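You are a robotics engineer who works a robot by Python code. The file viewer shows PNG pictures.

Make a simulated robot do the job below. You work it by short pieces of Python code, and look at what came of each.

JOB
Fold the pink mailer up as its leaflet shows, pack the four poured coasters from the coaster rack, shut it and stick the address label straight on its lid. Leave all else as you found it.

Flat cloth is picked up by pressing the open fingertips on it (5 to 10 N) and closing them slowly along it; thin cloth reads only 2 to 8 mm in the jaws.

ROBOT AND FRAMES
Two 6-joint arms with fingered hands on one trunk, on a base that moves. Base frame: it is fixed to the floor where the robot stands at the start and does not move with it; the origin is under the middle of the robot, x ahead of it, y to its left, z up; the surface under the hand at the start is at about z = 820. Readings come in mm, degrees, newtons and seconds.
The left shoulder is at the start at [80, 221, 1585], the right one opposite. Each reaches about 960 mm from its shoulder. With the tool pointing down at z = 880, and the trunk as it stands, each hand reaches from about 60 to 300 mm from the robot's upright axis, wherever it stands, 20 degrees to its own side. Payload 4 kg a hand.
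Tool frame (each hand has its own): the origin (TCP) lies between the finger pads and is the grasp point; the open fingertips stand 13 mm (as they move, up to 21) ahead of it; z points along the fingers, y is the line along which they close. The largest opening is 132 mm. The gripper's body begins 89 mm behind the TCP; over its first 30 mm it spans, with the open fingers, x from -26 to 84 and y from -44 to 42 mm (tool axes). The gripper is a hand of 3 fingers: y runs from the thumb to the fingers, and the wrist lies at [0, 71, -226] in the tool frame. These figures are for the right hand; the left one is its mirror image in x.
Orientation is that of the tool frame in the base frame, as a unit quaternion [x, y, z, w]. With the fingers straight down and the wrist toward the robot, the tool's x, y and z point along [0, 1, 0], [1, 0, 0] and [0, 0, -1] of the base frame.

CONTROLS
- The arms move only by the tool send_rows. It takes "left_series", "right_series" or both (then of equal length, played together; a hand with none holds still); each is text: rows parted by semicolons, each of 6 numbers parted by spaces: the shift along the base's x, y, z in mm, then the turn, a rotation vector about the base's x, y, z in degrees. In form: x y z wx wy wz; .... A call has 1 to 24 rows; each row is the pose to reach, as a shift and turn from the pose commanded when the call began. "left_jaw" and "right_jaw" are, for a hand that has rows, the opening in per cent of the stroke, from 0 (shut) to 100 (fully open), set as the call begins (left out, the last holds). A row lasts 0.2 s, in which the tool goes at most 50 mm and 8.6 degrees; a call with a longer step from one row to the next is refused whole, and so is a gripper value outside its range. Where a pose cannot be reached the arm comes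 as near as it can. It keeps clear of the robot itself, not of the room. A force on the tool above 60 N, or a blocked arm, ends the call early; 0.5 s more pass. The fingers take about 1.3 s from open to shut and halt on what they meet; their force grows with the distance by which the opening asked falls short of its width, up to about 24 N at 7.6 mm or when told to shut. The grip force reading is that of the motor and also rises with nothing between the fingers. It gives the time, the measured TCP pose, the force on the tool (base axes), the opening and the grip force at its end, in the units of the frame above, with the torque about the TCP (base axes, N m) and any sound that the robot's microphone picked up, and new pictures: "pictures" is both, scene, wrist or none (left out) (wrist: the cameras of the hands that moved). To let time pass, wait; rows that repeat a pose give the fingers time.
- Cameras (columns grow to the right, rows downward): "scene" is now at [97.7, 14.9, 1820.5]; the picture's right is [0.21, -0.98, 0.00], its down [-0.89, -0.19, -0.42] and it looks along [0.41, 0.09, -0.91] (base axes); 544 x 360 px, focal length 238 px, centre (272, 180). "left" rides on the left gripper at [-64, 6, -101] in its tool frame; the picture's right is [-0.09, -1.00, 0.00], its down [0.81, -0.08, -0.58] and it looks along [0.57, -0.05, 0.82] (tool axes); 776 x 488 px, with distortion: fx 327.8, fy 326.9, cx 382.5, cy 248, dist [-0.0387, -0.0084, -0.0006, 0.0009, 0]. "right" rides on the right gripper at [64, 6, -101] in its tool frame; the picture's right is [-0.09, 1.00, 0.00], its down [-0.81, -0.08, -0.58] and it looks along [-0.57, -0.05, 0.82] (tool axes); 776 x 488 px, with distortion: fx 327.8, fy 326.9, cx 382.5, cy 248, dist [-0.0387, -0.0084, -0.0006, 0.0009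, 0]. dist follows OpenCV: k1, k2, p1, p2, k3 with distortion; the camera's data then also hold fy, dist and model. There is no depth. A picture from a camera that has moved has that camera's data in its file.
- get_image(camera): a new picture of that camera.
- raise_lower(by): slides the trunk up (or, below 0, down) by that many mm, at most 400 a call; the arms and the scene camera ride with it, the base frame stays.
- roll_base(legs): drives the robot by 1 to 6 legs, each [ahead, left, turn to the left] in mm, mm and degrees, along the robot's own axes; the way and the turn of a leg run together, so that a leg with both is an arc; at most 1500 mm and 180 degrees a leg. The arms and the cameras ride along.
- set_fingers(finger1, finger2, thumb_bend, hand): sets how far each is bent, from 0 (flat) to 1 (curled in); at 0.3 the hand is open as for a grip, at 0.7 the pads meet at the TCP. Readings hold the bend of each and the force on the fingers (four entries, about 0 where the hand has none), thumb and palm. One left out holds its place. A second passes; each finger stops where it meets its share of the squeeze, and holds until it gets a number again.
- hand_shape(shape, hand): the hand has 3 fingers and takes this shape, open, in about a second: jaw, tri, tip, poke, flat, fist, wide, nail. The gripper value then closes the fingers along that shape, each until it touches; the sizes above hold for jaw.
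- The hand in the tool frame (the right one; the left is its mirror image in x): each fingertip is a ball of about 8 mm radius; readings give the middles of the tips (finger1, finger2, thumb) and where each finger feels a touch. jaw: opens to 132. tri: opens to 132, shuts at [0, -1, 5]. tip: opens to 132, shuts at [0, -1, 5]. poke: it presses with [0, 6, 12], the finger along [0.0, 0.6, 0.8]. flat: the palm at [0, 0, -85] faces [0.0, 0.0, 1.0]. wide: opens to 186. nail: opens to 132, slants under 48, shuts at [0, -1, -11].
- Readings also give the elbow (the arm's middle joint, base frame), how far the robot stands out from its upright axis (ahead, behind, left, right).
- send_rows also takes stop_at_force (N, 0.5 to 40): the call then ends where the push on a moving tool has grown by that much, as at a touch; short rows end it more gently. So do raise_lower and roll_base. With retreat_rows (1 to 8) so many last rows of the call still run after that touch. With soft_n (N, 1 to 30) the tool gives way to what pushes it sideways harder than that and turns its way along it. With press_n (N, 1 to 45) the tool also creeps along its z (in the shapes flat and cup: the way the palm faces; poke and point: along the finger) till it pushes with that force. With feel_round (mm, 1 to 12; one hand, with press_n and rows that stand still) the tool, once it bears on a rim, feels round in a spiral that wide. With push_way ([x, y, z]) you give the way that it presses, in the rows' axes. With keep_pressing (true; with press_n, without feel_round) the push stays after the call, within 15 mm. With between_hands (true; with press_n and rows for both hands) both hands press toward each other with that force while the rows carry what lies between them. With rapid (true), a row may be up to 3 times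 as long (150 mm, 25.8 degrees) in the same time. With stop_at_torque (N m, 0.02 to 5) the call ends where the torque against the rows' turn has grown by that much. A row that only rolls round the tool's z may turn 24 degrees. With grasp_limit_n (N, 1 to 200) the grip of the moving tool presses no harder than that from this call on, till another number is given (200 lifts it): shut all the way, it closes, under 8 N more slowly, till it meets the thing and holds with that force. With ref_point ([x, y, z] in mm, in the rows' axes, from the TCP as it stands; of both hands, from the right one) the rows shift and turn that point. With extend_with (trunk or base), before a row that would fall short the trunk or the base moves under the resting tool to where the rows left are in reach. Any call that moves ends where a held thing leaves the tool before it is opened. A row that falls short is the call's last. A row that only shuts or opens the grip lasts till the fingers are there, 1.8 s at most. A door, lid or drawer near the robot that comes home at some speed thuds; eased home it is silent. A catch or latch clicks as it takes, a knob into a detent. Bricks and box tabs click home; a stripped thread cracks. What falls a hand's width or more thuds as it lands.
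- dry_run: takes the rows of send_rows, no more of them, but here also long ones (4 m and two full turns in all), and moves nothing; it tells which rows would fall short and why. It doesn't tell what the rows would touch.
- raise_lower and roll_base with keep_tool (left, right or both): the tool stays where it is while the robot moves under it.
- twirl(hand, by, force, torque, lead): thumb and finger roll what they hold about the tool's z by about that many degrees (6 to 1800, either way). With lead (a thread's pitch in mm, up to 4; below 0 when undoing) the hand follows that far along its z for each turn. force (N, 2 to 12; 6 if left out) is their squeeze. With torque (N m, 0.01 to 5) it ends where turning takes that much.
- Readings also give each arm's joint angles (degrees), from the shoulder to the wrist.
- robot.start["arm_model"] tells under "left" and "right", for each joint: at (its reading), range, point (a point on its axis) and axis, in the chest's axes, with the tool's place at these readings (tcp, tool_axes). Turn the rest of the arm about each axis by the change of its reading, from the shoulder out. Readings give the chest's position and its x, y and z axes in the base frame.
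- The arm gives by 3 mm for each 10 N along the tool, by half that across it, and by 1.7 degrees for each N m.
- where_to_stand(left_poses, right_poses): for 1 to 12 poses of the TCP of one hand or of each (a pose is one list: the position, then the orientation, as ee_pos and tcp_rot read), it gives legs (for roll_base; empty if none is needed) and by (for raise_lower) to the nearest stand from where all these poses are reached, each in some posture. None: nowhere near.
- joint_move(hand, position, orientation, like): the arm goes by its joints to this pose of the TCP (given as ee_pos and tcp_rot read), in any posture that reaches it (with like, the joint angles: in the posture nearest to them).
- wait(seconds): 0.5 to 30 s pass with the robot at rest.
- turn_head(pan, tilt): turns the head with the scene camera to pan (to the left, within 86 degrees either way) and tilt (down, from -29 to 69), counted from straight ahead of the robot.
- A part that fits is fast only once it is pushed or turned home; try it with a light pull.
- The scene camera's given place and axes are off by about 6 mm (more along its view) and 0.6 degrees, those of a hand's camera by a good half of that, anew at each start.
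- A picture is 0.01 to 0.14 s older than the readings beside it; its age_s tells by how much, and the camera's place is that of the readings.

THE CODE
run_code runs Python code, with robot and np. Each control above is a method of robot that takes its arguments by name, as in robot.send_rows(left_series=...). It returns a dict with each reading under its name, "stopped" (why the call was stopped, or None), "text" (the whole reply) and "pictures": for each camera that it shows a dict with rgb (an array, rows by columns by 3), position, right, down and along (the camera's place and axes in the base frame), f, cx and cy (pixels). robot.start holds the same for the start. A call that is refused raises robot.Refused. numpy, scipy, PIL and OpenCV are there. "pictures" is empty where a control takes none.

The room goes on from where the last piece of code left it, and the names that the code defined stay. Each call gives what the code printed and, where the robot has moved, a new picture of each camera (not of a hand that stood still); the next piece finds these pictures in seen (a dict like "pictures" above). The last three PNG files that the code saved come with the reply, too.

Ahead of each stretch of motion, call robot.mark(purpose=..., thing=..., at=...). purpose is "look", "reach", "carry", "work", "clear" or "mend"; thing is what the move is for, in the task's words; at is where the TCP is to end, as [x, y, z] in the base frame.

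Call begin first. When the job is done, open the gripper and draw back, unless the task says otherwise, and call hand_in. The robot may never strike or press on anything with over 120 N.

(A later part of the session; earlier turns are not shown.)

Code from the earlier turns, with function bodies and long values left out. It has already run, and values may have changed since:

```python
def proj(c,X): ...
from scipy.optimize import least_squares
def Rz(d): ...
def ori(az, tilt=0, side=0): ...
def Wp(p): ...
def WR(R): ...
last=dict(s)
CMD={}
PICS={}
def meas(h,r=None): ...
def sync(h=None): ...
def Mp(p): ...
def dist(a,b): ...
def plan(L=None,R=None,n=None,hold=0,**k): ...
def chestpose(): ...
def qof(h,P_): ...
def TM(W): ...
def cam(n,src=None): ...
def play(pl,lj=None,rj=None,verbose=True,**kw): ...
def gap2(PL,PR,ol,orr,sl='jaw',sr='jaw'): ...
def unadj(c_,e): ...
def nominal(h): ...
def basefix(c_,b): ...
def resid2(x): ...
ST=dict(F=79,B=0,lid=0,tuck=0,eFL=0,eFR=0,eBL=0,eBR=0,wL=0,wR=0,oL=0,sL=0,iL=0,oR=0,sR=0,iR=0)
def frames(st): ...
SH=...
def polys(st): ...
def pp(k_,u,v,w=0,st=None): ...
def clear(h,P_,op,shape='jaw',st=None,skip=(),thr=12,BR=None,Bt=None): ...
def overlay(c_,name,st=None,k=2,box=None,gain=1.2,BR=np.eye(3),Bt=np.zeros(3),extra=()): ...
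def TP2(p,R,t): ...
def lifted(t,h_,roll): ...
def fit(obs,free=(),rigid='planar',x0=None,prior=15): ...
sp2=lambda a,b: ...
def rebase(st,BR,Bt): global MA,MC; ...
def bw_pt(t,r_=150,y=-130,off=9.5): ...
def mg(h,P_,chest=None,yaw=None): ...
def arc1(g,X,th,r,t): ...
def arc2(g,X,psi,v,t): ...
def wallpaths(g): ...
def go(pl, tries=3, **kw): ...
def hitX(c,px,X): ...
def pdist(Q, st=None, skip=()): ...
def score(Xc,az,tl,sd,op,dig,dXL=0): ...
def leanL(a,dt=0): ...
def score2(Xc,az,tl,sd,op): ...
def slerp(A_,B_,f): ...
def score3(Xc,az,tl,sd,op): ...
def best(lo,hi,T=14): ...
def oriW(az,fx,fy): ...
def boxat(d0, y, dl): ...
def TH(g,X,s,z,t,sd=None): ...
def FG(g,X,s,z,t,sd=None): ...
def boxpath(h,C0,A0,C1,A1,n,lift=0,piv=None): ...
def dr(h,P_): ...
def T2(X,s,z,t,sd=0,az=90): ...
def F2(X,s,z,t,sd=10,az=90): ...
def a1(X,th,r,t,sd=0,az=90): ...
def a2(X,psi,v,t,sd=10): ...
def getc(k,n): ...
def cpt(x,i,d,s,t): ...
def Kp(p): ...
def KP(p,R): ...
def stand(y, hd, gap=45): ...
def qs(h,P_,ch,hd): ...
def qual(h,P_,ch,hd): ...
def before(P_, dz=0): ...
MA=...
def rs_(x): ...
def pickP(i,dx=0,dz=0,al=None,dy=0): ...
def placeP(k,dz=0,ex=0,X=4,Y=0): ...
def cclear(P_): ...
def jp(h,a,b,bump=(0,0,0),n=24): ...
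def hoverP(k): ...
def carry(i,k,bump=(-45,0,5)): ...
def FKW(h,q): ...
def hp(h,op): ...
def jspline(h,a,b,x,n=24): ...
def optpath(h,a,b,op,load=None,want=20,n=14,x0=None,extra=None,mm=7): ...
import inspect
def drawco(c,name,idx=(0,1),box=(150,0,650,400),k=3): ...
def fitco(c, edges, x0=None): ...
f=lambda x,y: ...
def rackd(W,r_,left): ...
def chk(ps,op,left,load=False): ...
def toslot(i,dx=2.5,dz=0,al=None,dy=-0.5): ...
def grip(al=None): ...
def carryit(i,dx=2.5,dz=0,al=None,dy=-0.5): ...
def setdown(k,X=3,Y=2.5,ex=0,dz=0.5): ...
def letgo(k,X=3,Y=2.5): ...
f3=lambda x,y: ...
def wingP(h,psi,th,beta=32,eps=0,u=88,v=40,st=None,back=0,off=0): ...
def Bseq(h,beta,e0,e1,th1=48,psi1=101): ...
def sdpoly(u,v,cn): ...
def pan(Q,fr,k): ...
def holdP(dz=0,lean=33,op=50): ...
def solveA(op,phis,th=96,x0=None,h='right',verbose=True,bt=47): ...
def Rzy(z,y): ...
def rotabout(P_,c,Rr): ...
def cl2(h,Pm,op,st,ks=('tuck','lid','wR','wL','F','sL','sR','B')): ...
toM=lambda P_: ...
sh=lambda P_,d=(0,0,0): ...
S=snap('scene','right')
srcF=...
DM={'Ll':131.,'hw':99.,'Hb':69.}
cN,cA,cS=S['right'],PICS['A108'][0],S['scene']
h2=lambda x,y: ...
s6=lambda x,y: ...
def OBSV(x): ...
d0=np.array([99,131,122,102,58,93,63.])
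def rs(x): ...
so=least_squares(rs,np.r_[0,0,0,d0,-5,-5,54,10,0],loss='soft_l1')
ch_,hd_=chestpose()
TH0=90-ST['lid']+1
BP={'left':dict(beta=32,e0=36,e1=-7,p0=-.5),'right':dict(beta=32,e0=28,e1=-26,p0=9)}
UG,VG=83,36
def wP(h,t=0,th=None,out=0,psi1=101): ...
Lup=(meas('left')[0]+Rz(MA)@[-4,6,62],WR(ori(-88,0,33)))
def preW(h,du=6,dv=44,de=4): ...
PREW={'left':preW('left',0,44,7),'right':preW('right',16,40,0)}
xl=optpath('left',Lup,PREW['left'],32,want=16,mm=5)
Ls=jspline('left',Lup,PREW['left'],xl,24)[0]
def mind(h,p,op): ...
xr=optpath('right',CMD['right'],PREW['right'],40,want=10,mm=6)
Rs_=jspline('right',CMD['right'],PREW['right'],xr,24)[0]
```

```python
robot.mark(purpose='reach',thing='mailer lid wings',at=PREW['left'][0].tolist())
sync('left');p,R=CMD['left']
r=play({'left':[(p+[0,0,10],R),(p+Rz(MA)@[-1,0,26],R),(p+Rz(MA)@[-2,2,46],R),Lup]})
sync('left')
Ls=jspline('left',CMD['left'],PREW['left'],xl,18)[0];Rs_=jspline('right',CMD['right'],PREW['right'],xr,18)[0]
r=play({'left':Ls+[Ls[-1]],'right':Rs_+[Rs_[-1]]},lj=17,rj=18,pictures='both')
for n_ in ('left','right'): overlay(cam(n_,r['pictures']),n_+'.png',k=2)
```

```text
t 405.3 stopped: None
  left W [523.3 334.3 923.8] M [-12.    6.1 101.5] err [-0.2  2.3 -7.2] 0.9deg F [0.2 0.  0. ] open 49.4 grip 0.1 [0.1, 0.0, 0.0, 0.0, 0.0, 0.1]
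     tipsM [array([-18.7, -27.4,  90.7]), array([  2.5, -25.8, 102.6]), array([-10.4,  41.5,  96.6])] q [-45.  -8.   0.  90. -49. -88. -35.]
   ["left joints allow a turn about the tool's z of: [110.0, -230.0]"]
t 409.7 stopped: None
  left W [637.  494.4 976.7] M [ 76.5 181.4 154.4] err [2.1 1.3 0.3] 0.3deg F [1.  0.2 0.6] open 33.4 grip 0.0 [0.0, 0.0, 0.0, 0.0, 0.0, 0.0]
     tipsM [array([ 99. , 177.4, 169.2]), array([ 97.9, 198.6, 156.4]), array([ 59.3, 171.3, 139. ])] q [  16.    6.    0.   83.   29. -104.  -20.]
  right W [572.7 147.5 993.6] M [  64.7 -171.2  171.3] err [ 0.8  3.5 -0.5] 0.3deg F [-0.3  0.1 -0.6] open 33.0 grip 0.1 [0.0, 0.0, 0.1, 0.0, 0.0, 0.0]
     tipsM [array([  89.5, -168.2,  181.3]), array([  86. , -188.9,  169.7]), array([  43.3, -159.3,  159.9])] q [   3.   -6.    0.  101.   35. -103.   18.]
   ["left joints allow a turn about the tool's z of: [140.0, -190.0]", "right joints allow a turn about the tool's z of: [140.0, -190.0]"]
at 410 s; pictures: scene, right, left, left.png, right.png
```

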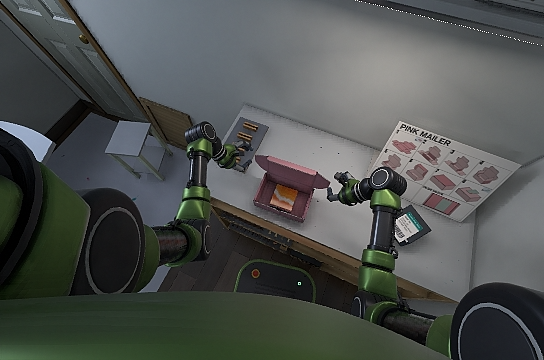

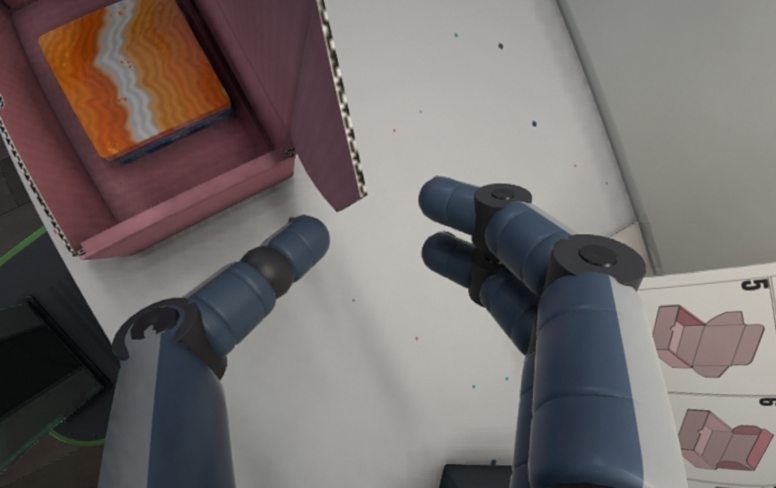

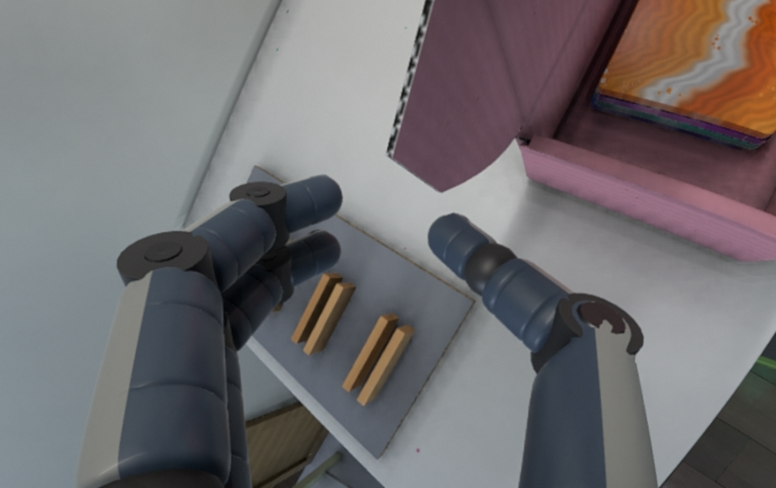

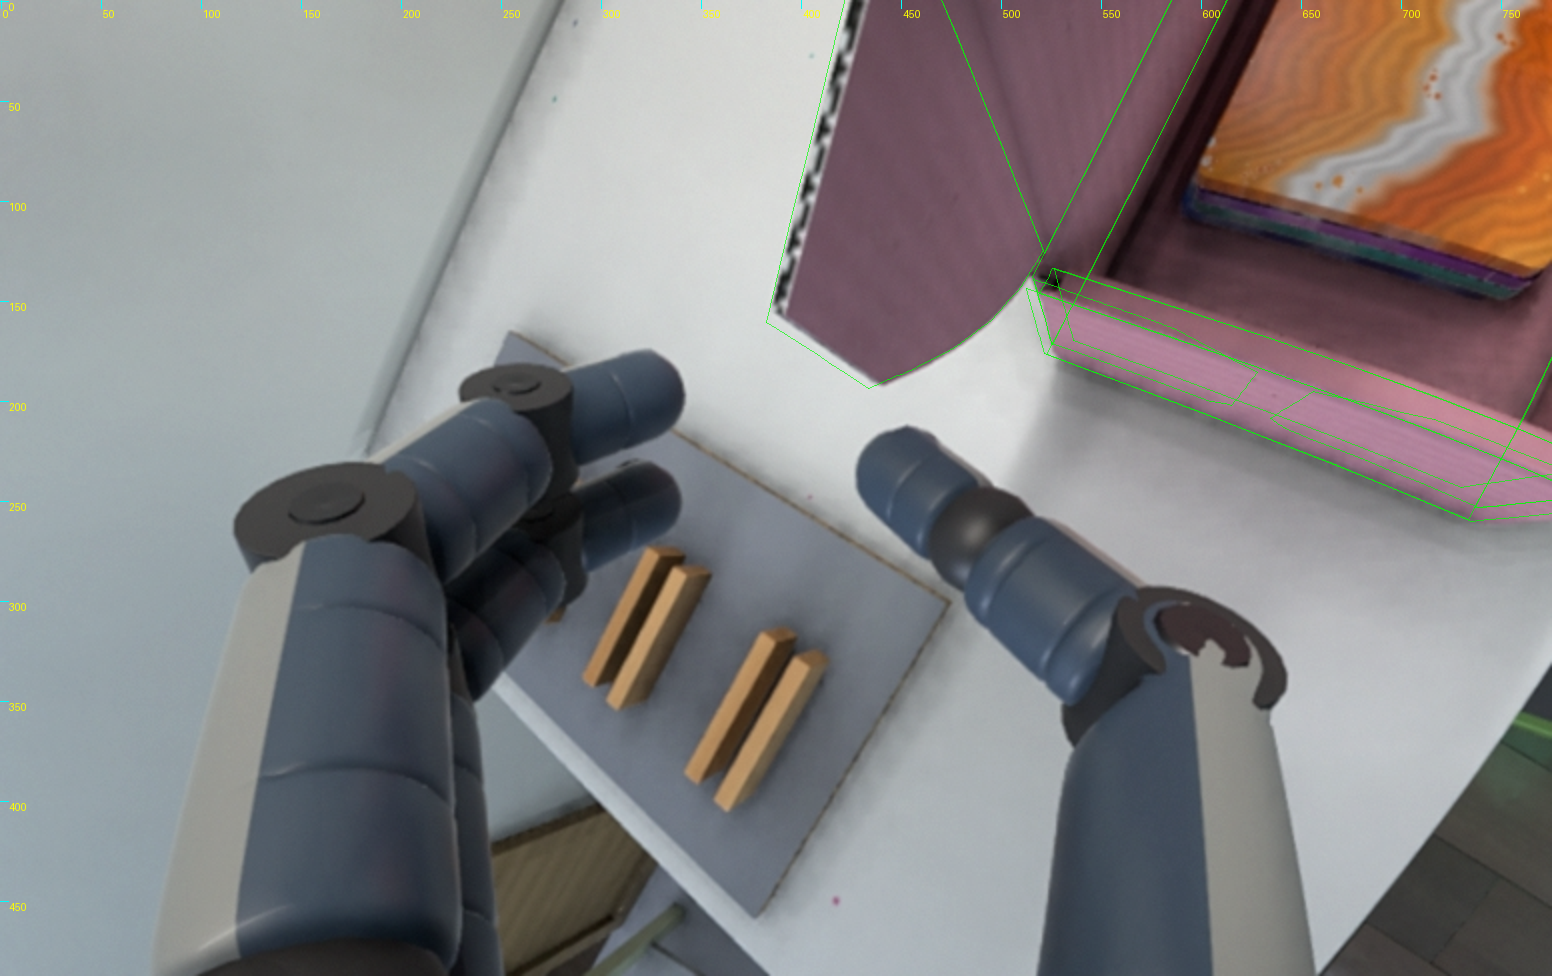

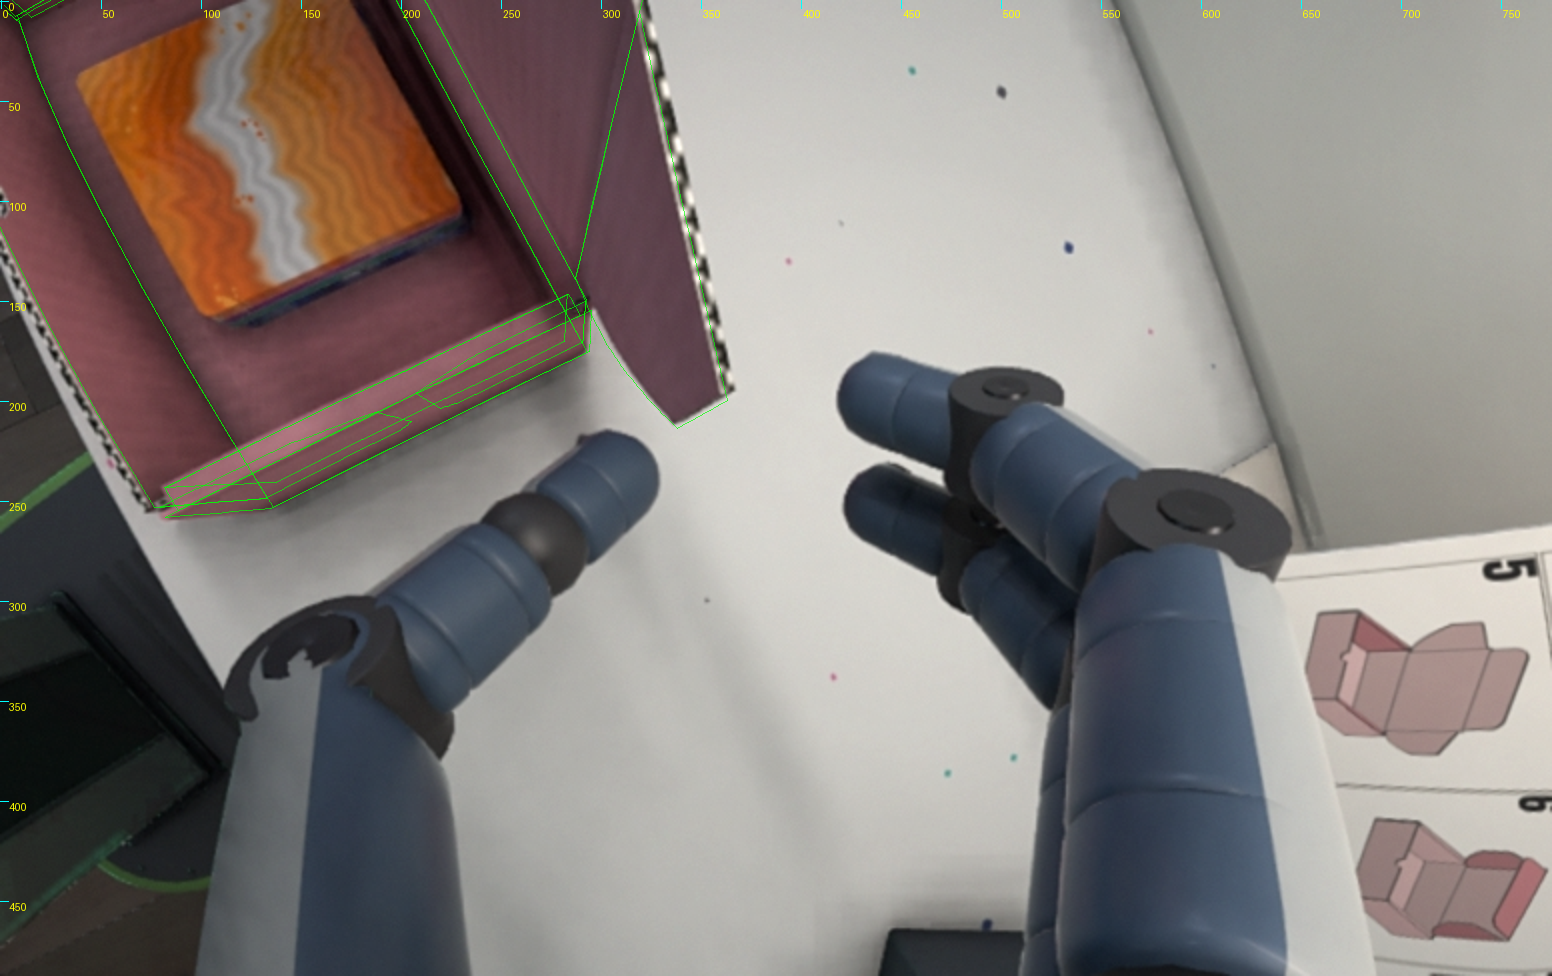

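```python
ST['wL']=BP['left']['p0']=1.0
EO={'left':np.array([-1.5,-1,0]),'right':np.array([-0.5,-2.5,0])}
eo=lambda h,P_:(P_[0]+EO[h],P_[1])
pl=plan(L=[eo('left',preW('left',0,22,4)),eo('left',wP('left'))],R=[eo('right',wP('right'))],n=5,hold=1)
robot.mark(purpose='reach',thing='mailer lid wings',at=wP('left')[0].tolist())
r=play(pl,verbose=False)
def intips(h,k,st={}):
    p,R=meas(h);Q=np.array([Mp(p+R@np.array(t)) for t in last[h+'_fingertips']]);return np.array(pan(Q,frames({**ST,**st}),k)[:3]).T
print(r['stopped'],intips('left','wL'),intips('right','wR'))
if not r['stopped']:
    r=play({h:[CMD[h]] for h in BP},lj=0,rj=0,grasp_limit_n=14,pictures='both')
    print(intips('left','wL'),intips('right','wR'))
    for n_ in ('left','right'): overlay(cam(n_,r['pictures']),n_+'.png',k=2)
```

```text
None [[100.3  32.  -19.2]
 [ 87.4  53.2 -19.2]
 [ 70.3  27.7  20.8]] [[ 98.7  30.6 -21.7]
 [ 86.8  51.4 -22.7]
 [ 72.9  28.7  23. ]]
t 414.2 stopped: None
  left W [627.  449.4 976.1] M [ 73.4 135.4 153.8] err [ 1.   0.6 -0.7] 0.0deg F [-0.6 -1.7  0.4] open 3.4 grip 13.9 [5.2, 5.8, 0.1, 0.1, 11.2, 0.1]
     tipsM [array([ 83.8, 125.4, 160.1]), array([ 82.6, 146. , 146.9]), array([ 67.6, 131.3, 148.3])] q [  10.    7.    0.   83.   29. -107.  -12.]
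  right W [583.6 182.9 977.1] M [  70.2 -134.6  154.8] err [ 1.7  3.1 -0.4] 0.2deg F [-0.2  2.9  0.3] open 0.3 grip 14.0 [5.5, 5.9, 0.0, 0.1, 12.1, 0.0]
     tipsM [array([  82.2, -126.2,  159.8]), array([  77.6, -145.7,  147.3]), array([  65.8, -130.4,  149.7])] q [ -2.  -4.   0.  97.  35. -98.  21.]
   ["left joints allow a turn about the tool's z of: [150.0, -180.0]", "right joints allow a turn about the tool's z of: [140.0, -200.0]"]
[[92.6 27.3 -6.6]
 [79.4 47.9 -7. ]
 [79.3 33.5  8.2]] [[92.2 27.1 -8.9]
 [79.3 46.9 -8.7]
 [80.5 33.7  5.6]]
at 414 s; pictures: scene, right, left, left.png, right.png
```

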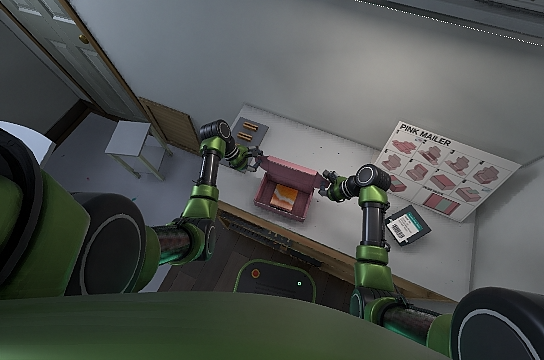

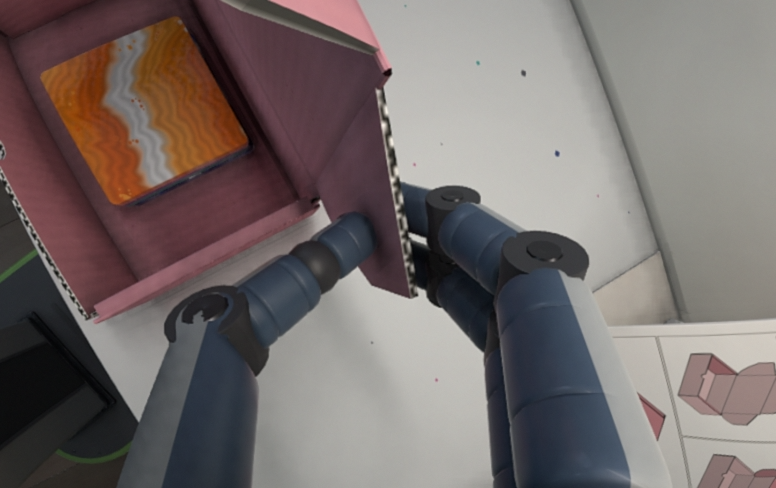

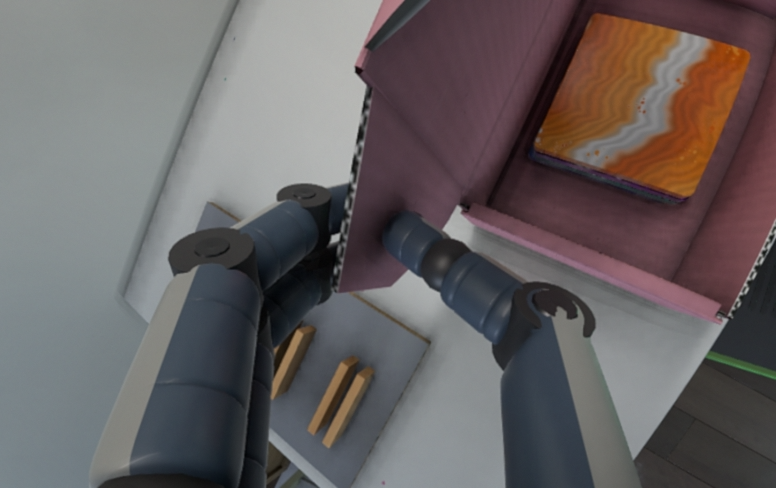

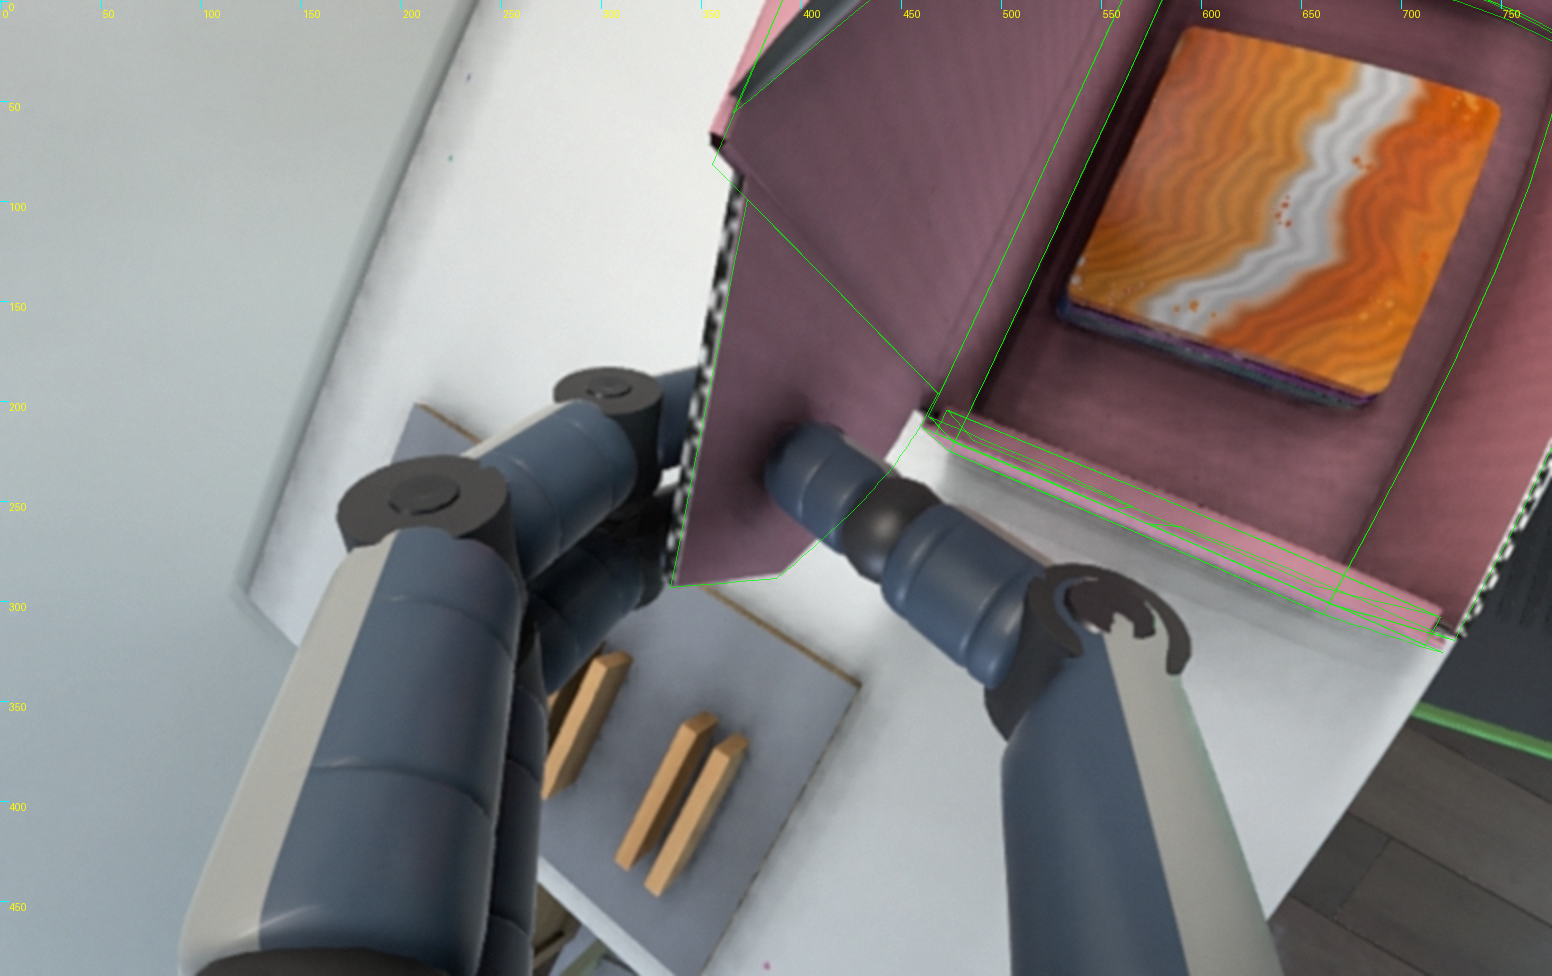

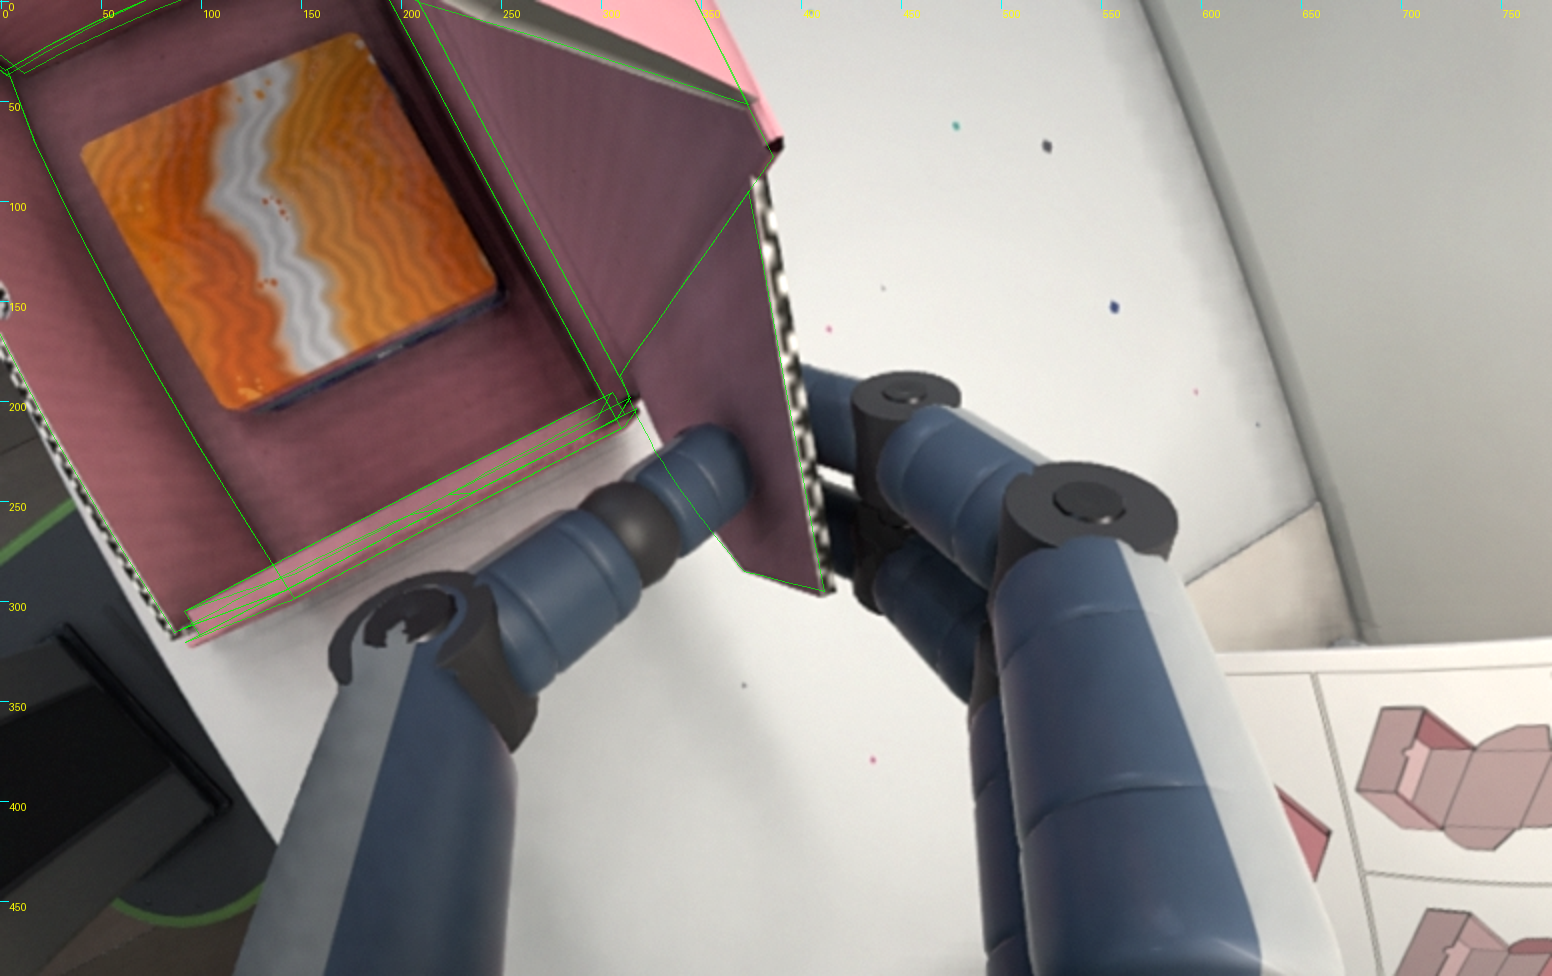

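```python
SG={'left':1,'right':-1}
def wq(h,t,th=None):
    P_=eo(h,wP(h,t,th));return (P_[0]+Rz(MA)@np.array([0,-SG[h]*2*min(1,t/.15),0]),P_[1])
robot.mark(purpose='work',thing='mailer lid wings',at=wq('left',1)[0].tolist())
ts=np.array([.03,.07,.12,.18,.24,.30,.36,.42,.47,.5])
r=play({h:[wq(h,t) for t in ts] for h in BP},pictures='both')
def stB(t,th=None): return {'wL':BP['left']['p0']+(101-BP['left']['p0'])*t,'wR':9+92*t,'lid':91-(th or TH0)}
for n_ in ('left','right'): overlay(cam(n_,r['pictures']),n_+'.png',st=stB(.5),k=2)
```

```text
t 416.6 stopped: None
  left W [597.7 437.9 980.6] M [ 46.1 119.7 158.3] err [0.9 1.5 0.6] 0.2deg F [ 0.5  3.4 -1.3] open 2.0 grip 14.0 [5.2, 6.6, 0.0, 0.0, 9.6, 0.1]
     tipsM [array([ 60.7, 119.4, 160.9]), array([ 43.8, 132.8, 150.6]), array([ 43.5, 113.4, 154.7])] q [   5.   -1.    0.   95.   39. -100.   37.]
  right W [563.4 202.6 980.5] M [  47.2 -118.1  158.2] err [1.9 2.1 0.2] 0.3deg F [ 0.2 -2.8 -1.1] open 0.8 grip 13.6 [6.2, 7.9, 0.0, 0.1, 11.7, 0.0]
     tipsM [array([  61.6, -117.3,  158.7]), array([  44.7, -130.1,  148.5]), array([  44.7, -111.2,  155.2])] q [ -4.  -7.   0.  99.  49. -87.  58.]
   ["left joints allow a turn about the tool's z of: [210.0, -120.0]", "right joints allow a turn about the tool's z of: [90.0, -240.0]"]
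at 417 s; pictures: scene, right, left, left.png, right.png
```

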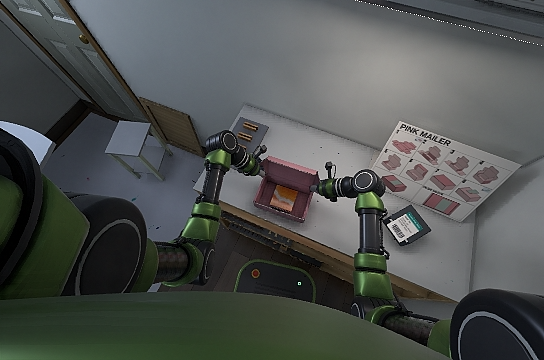

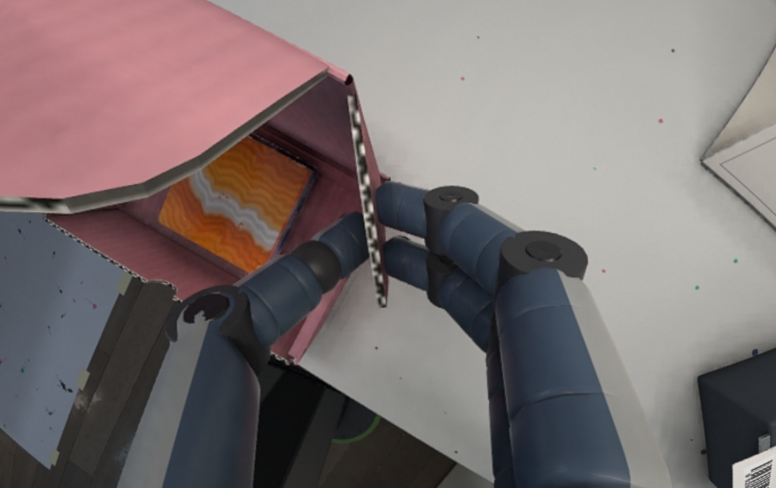

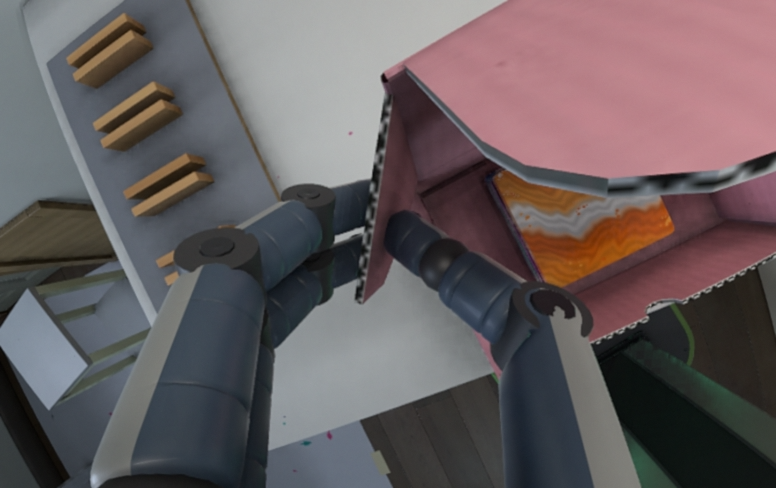

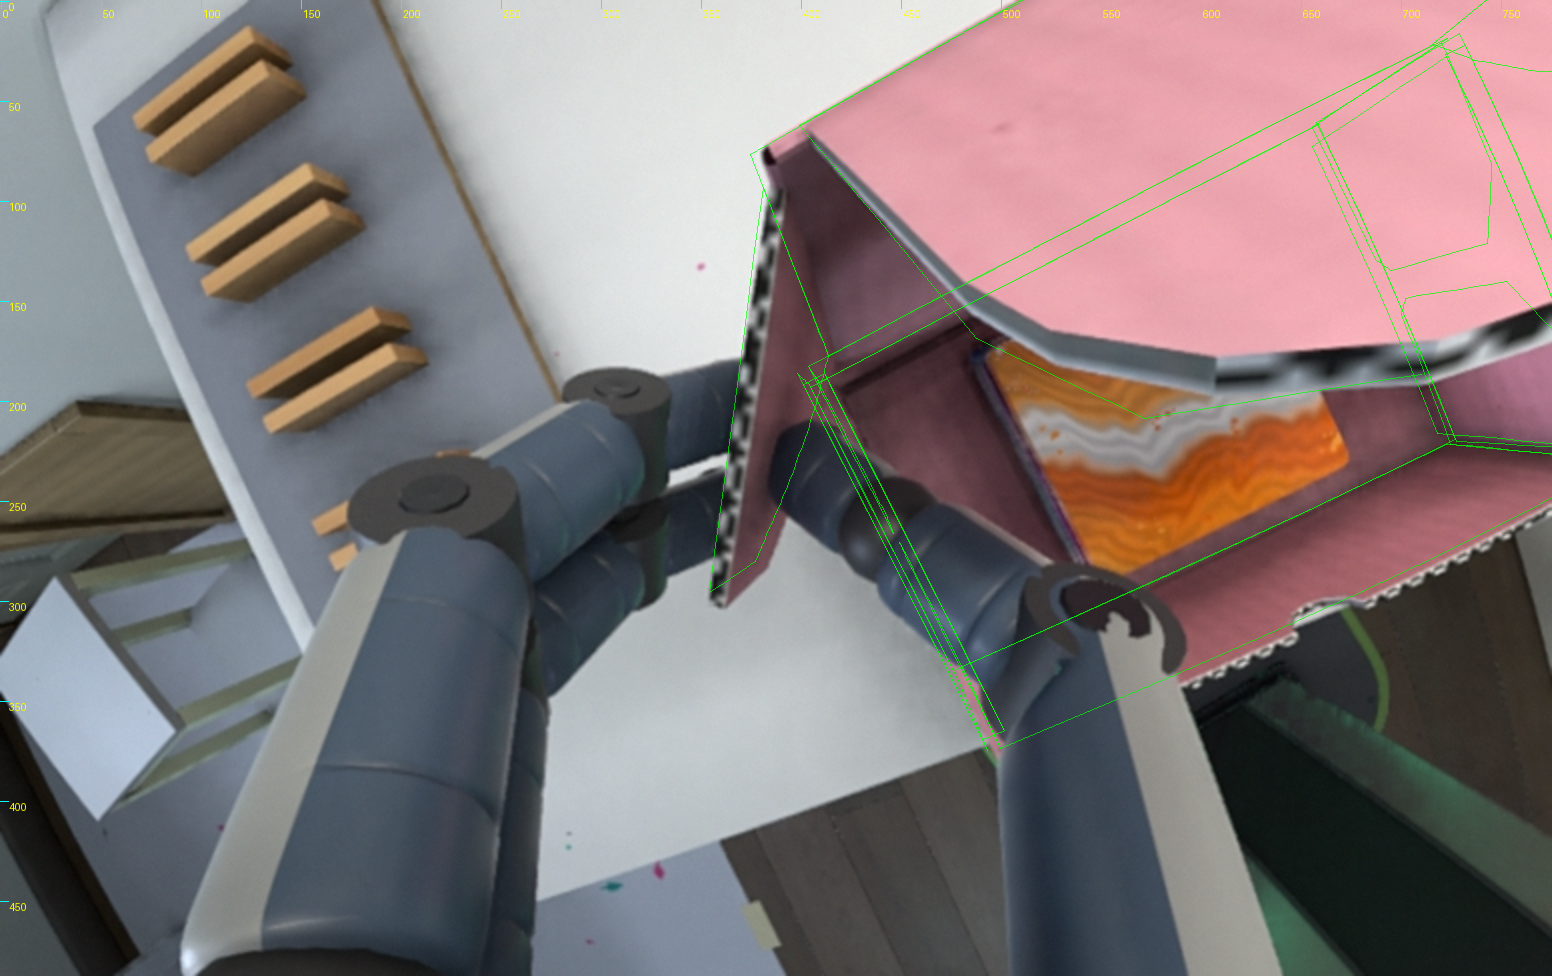

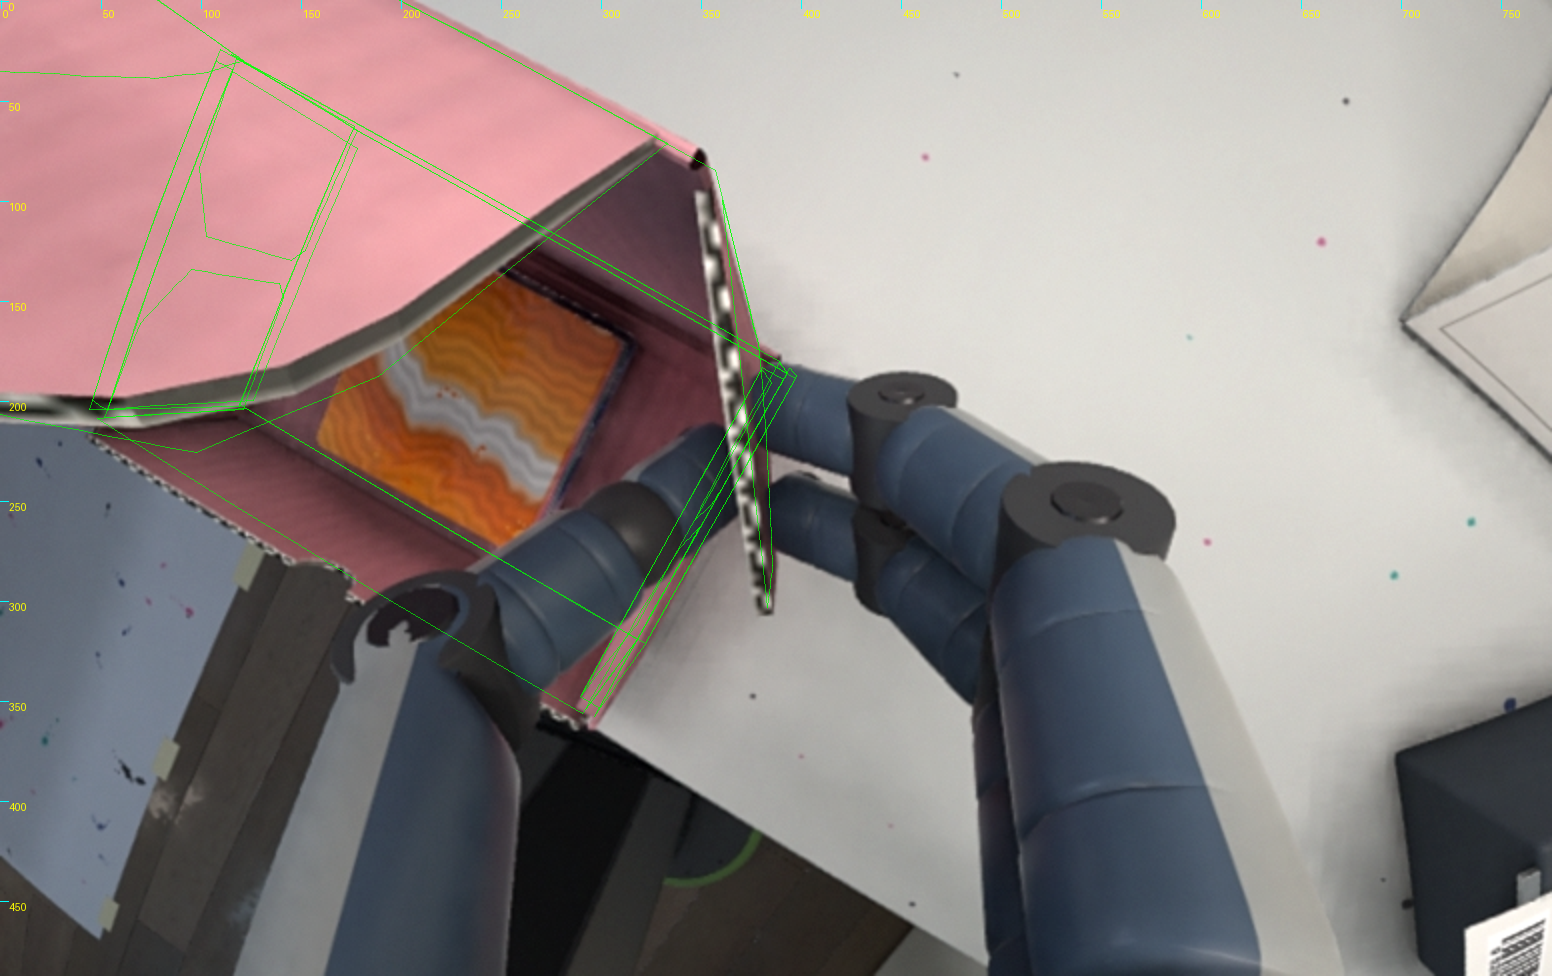

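```python
DM['hw']=96.5;SH['lid']=[(-96.5,0),(96.5,0),(96.5,129.5),(-96.5,129.5)]
SH['tuck']=[(-91,0),(91,0),(91,40),(88,50),(80,59),(70,62),(-70,62),(-80,59),(-88,50),(-91,40)]
def wq(h,t,th=None):
    P_=eo(h,wP(h,t,th));return (P_[0]+Rz(MA)@np.array([0,-SG[h]*.5,0]),P_[1])
ts=np.array([.54,.6,.66,.72,.78,.84,.9,.95,.98])
r=play({h:[wq(h,t) for t in ts] for h in BP},pictures='both')
for n_ in ('left','right'): overlay(cam(n_,r['pictures']),n_+'.png',st=stB(.98),k=2)
overlay(cam('scene',r['pictures']),'s.png',st=stB(.98),k=6,box=(220,120,370,250))
```

```text
t 419.1 stopped: None
  left W [585.3 410.6 980.7] M [ 37.9  90.8 158.4] err [ 0.1  1.6 -0.2] 0.2deg F [ 0.5  3.7 -0.3] open 1.6 grip 14.2 [7.5, 6.1, 0.1, 0.1, 9.8, 0.0]
     tipsM [array([ 49.3, 100.7, 159.5]), array([ 28.9,  95.4, 149.4]), array([ 40.5,  83.2, 156.7])] q [ -0.  -9.   0. 101.  48. -73.  72.]
  right W [558.8 229.2 981.4] M [ 38.7 -92.5 159.1] err [-0.2  1.9  0.9] 0.8deg F [-0.1 -3.3 -0.9] open 0.4 grip 13.8 [8.2, 9.8, 0.1, 0.0, 14.7, 0.1]
     tipsM [array([ 50.9, -99.4, 158.5]), array([ 30.2, -97.7, 147.1]), array([ 41.1, -83.6, 158.9])] q [ -9. -16.   0. 101.  64. -53.  74.]
   ["left joints allow a turn about the tool's z of: [270.0, -60.0]", "right joints allow a turn about the tool's z of: [40.0, -290.0]"]
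at 419 s; pictures: scene, right, left, left.png, right.png, s.png
```

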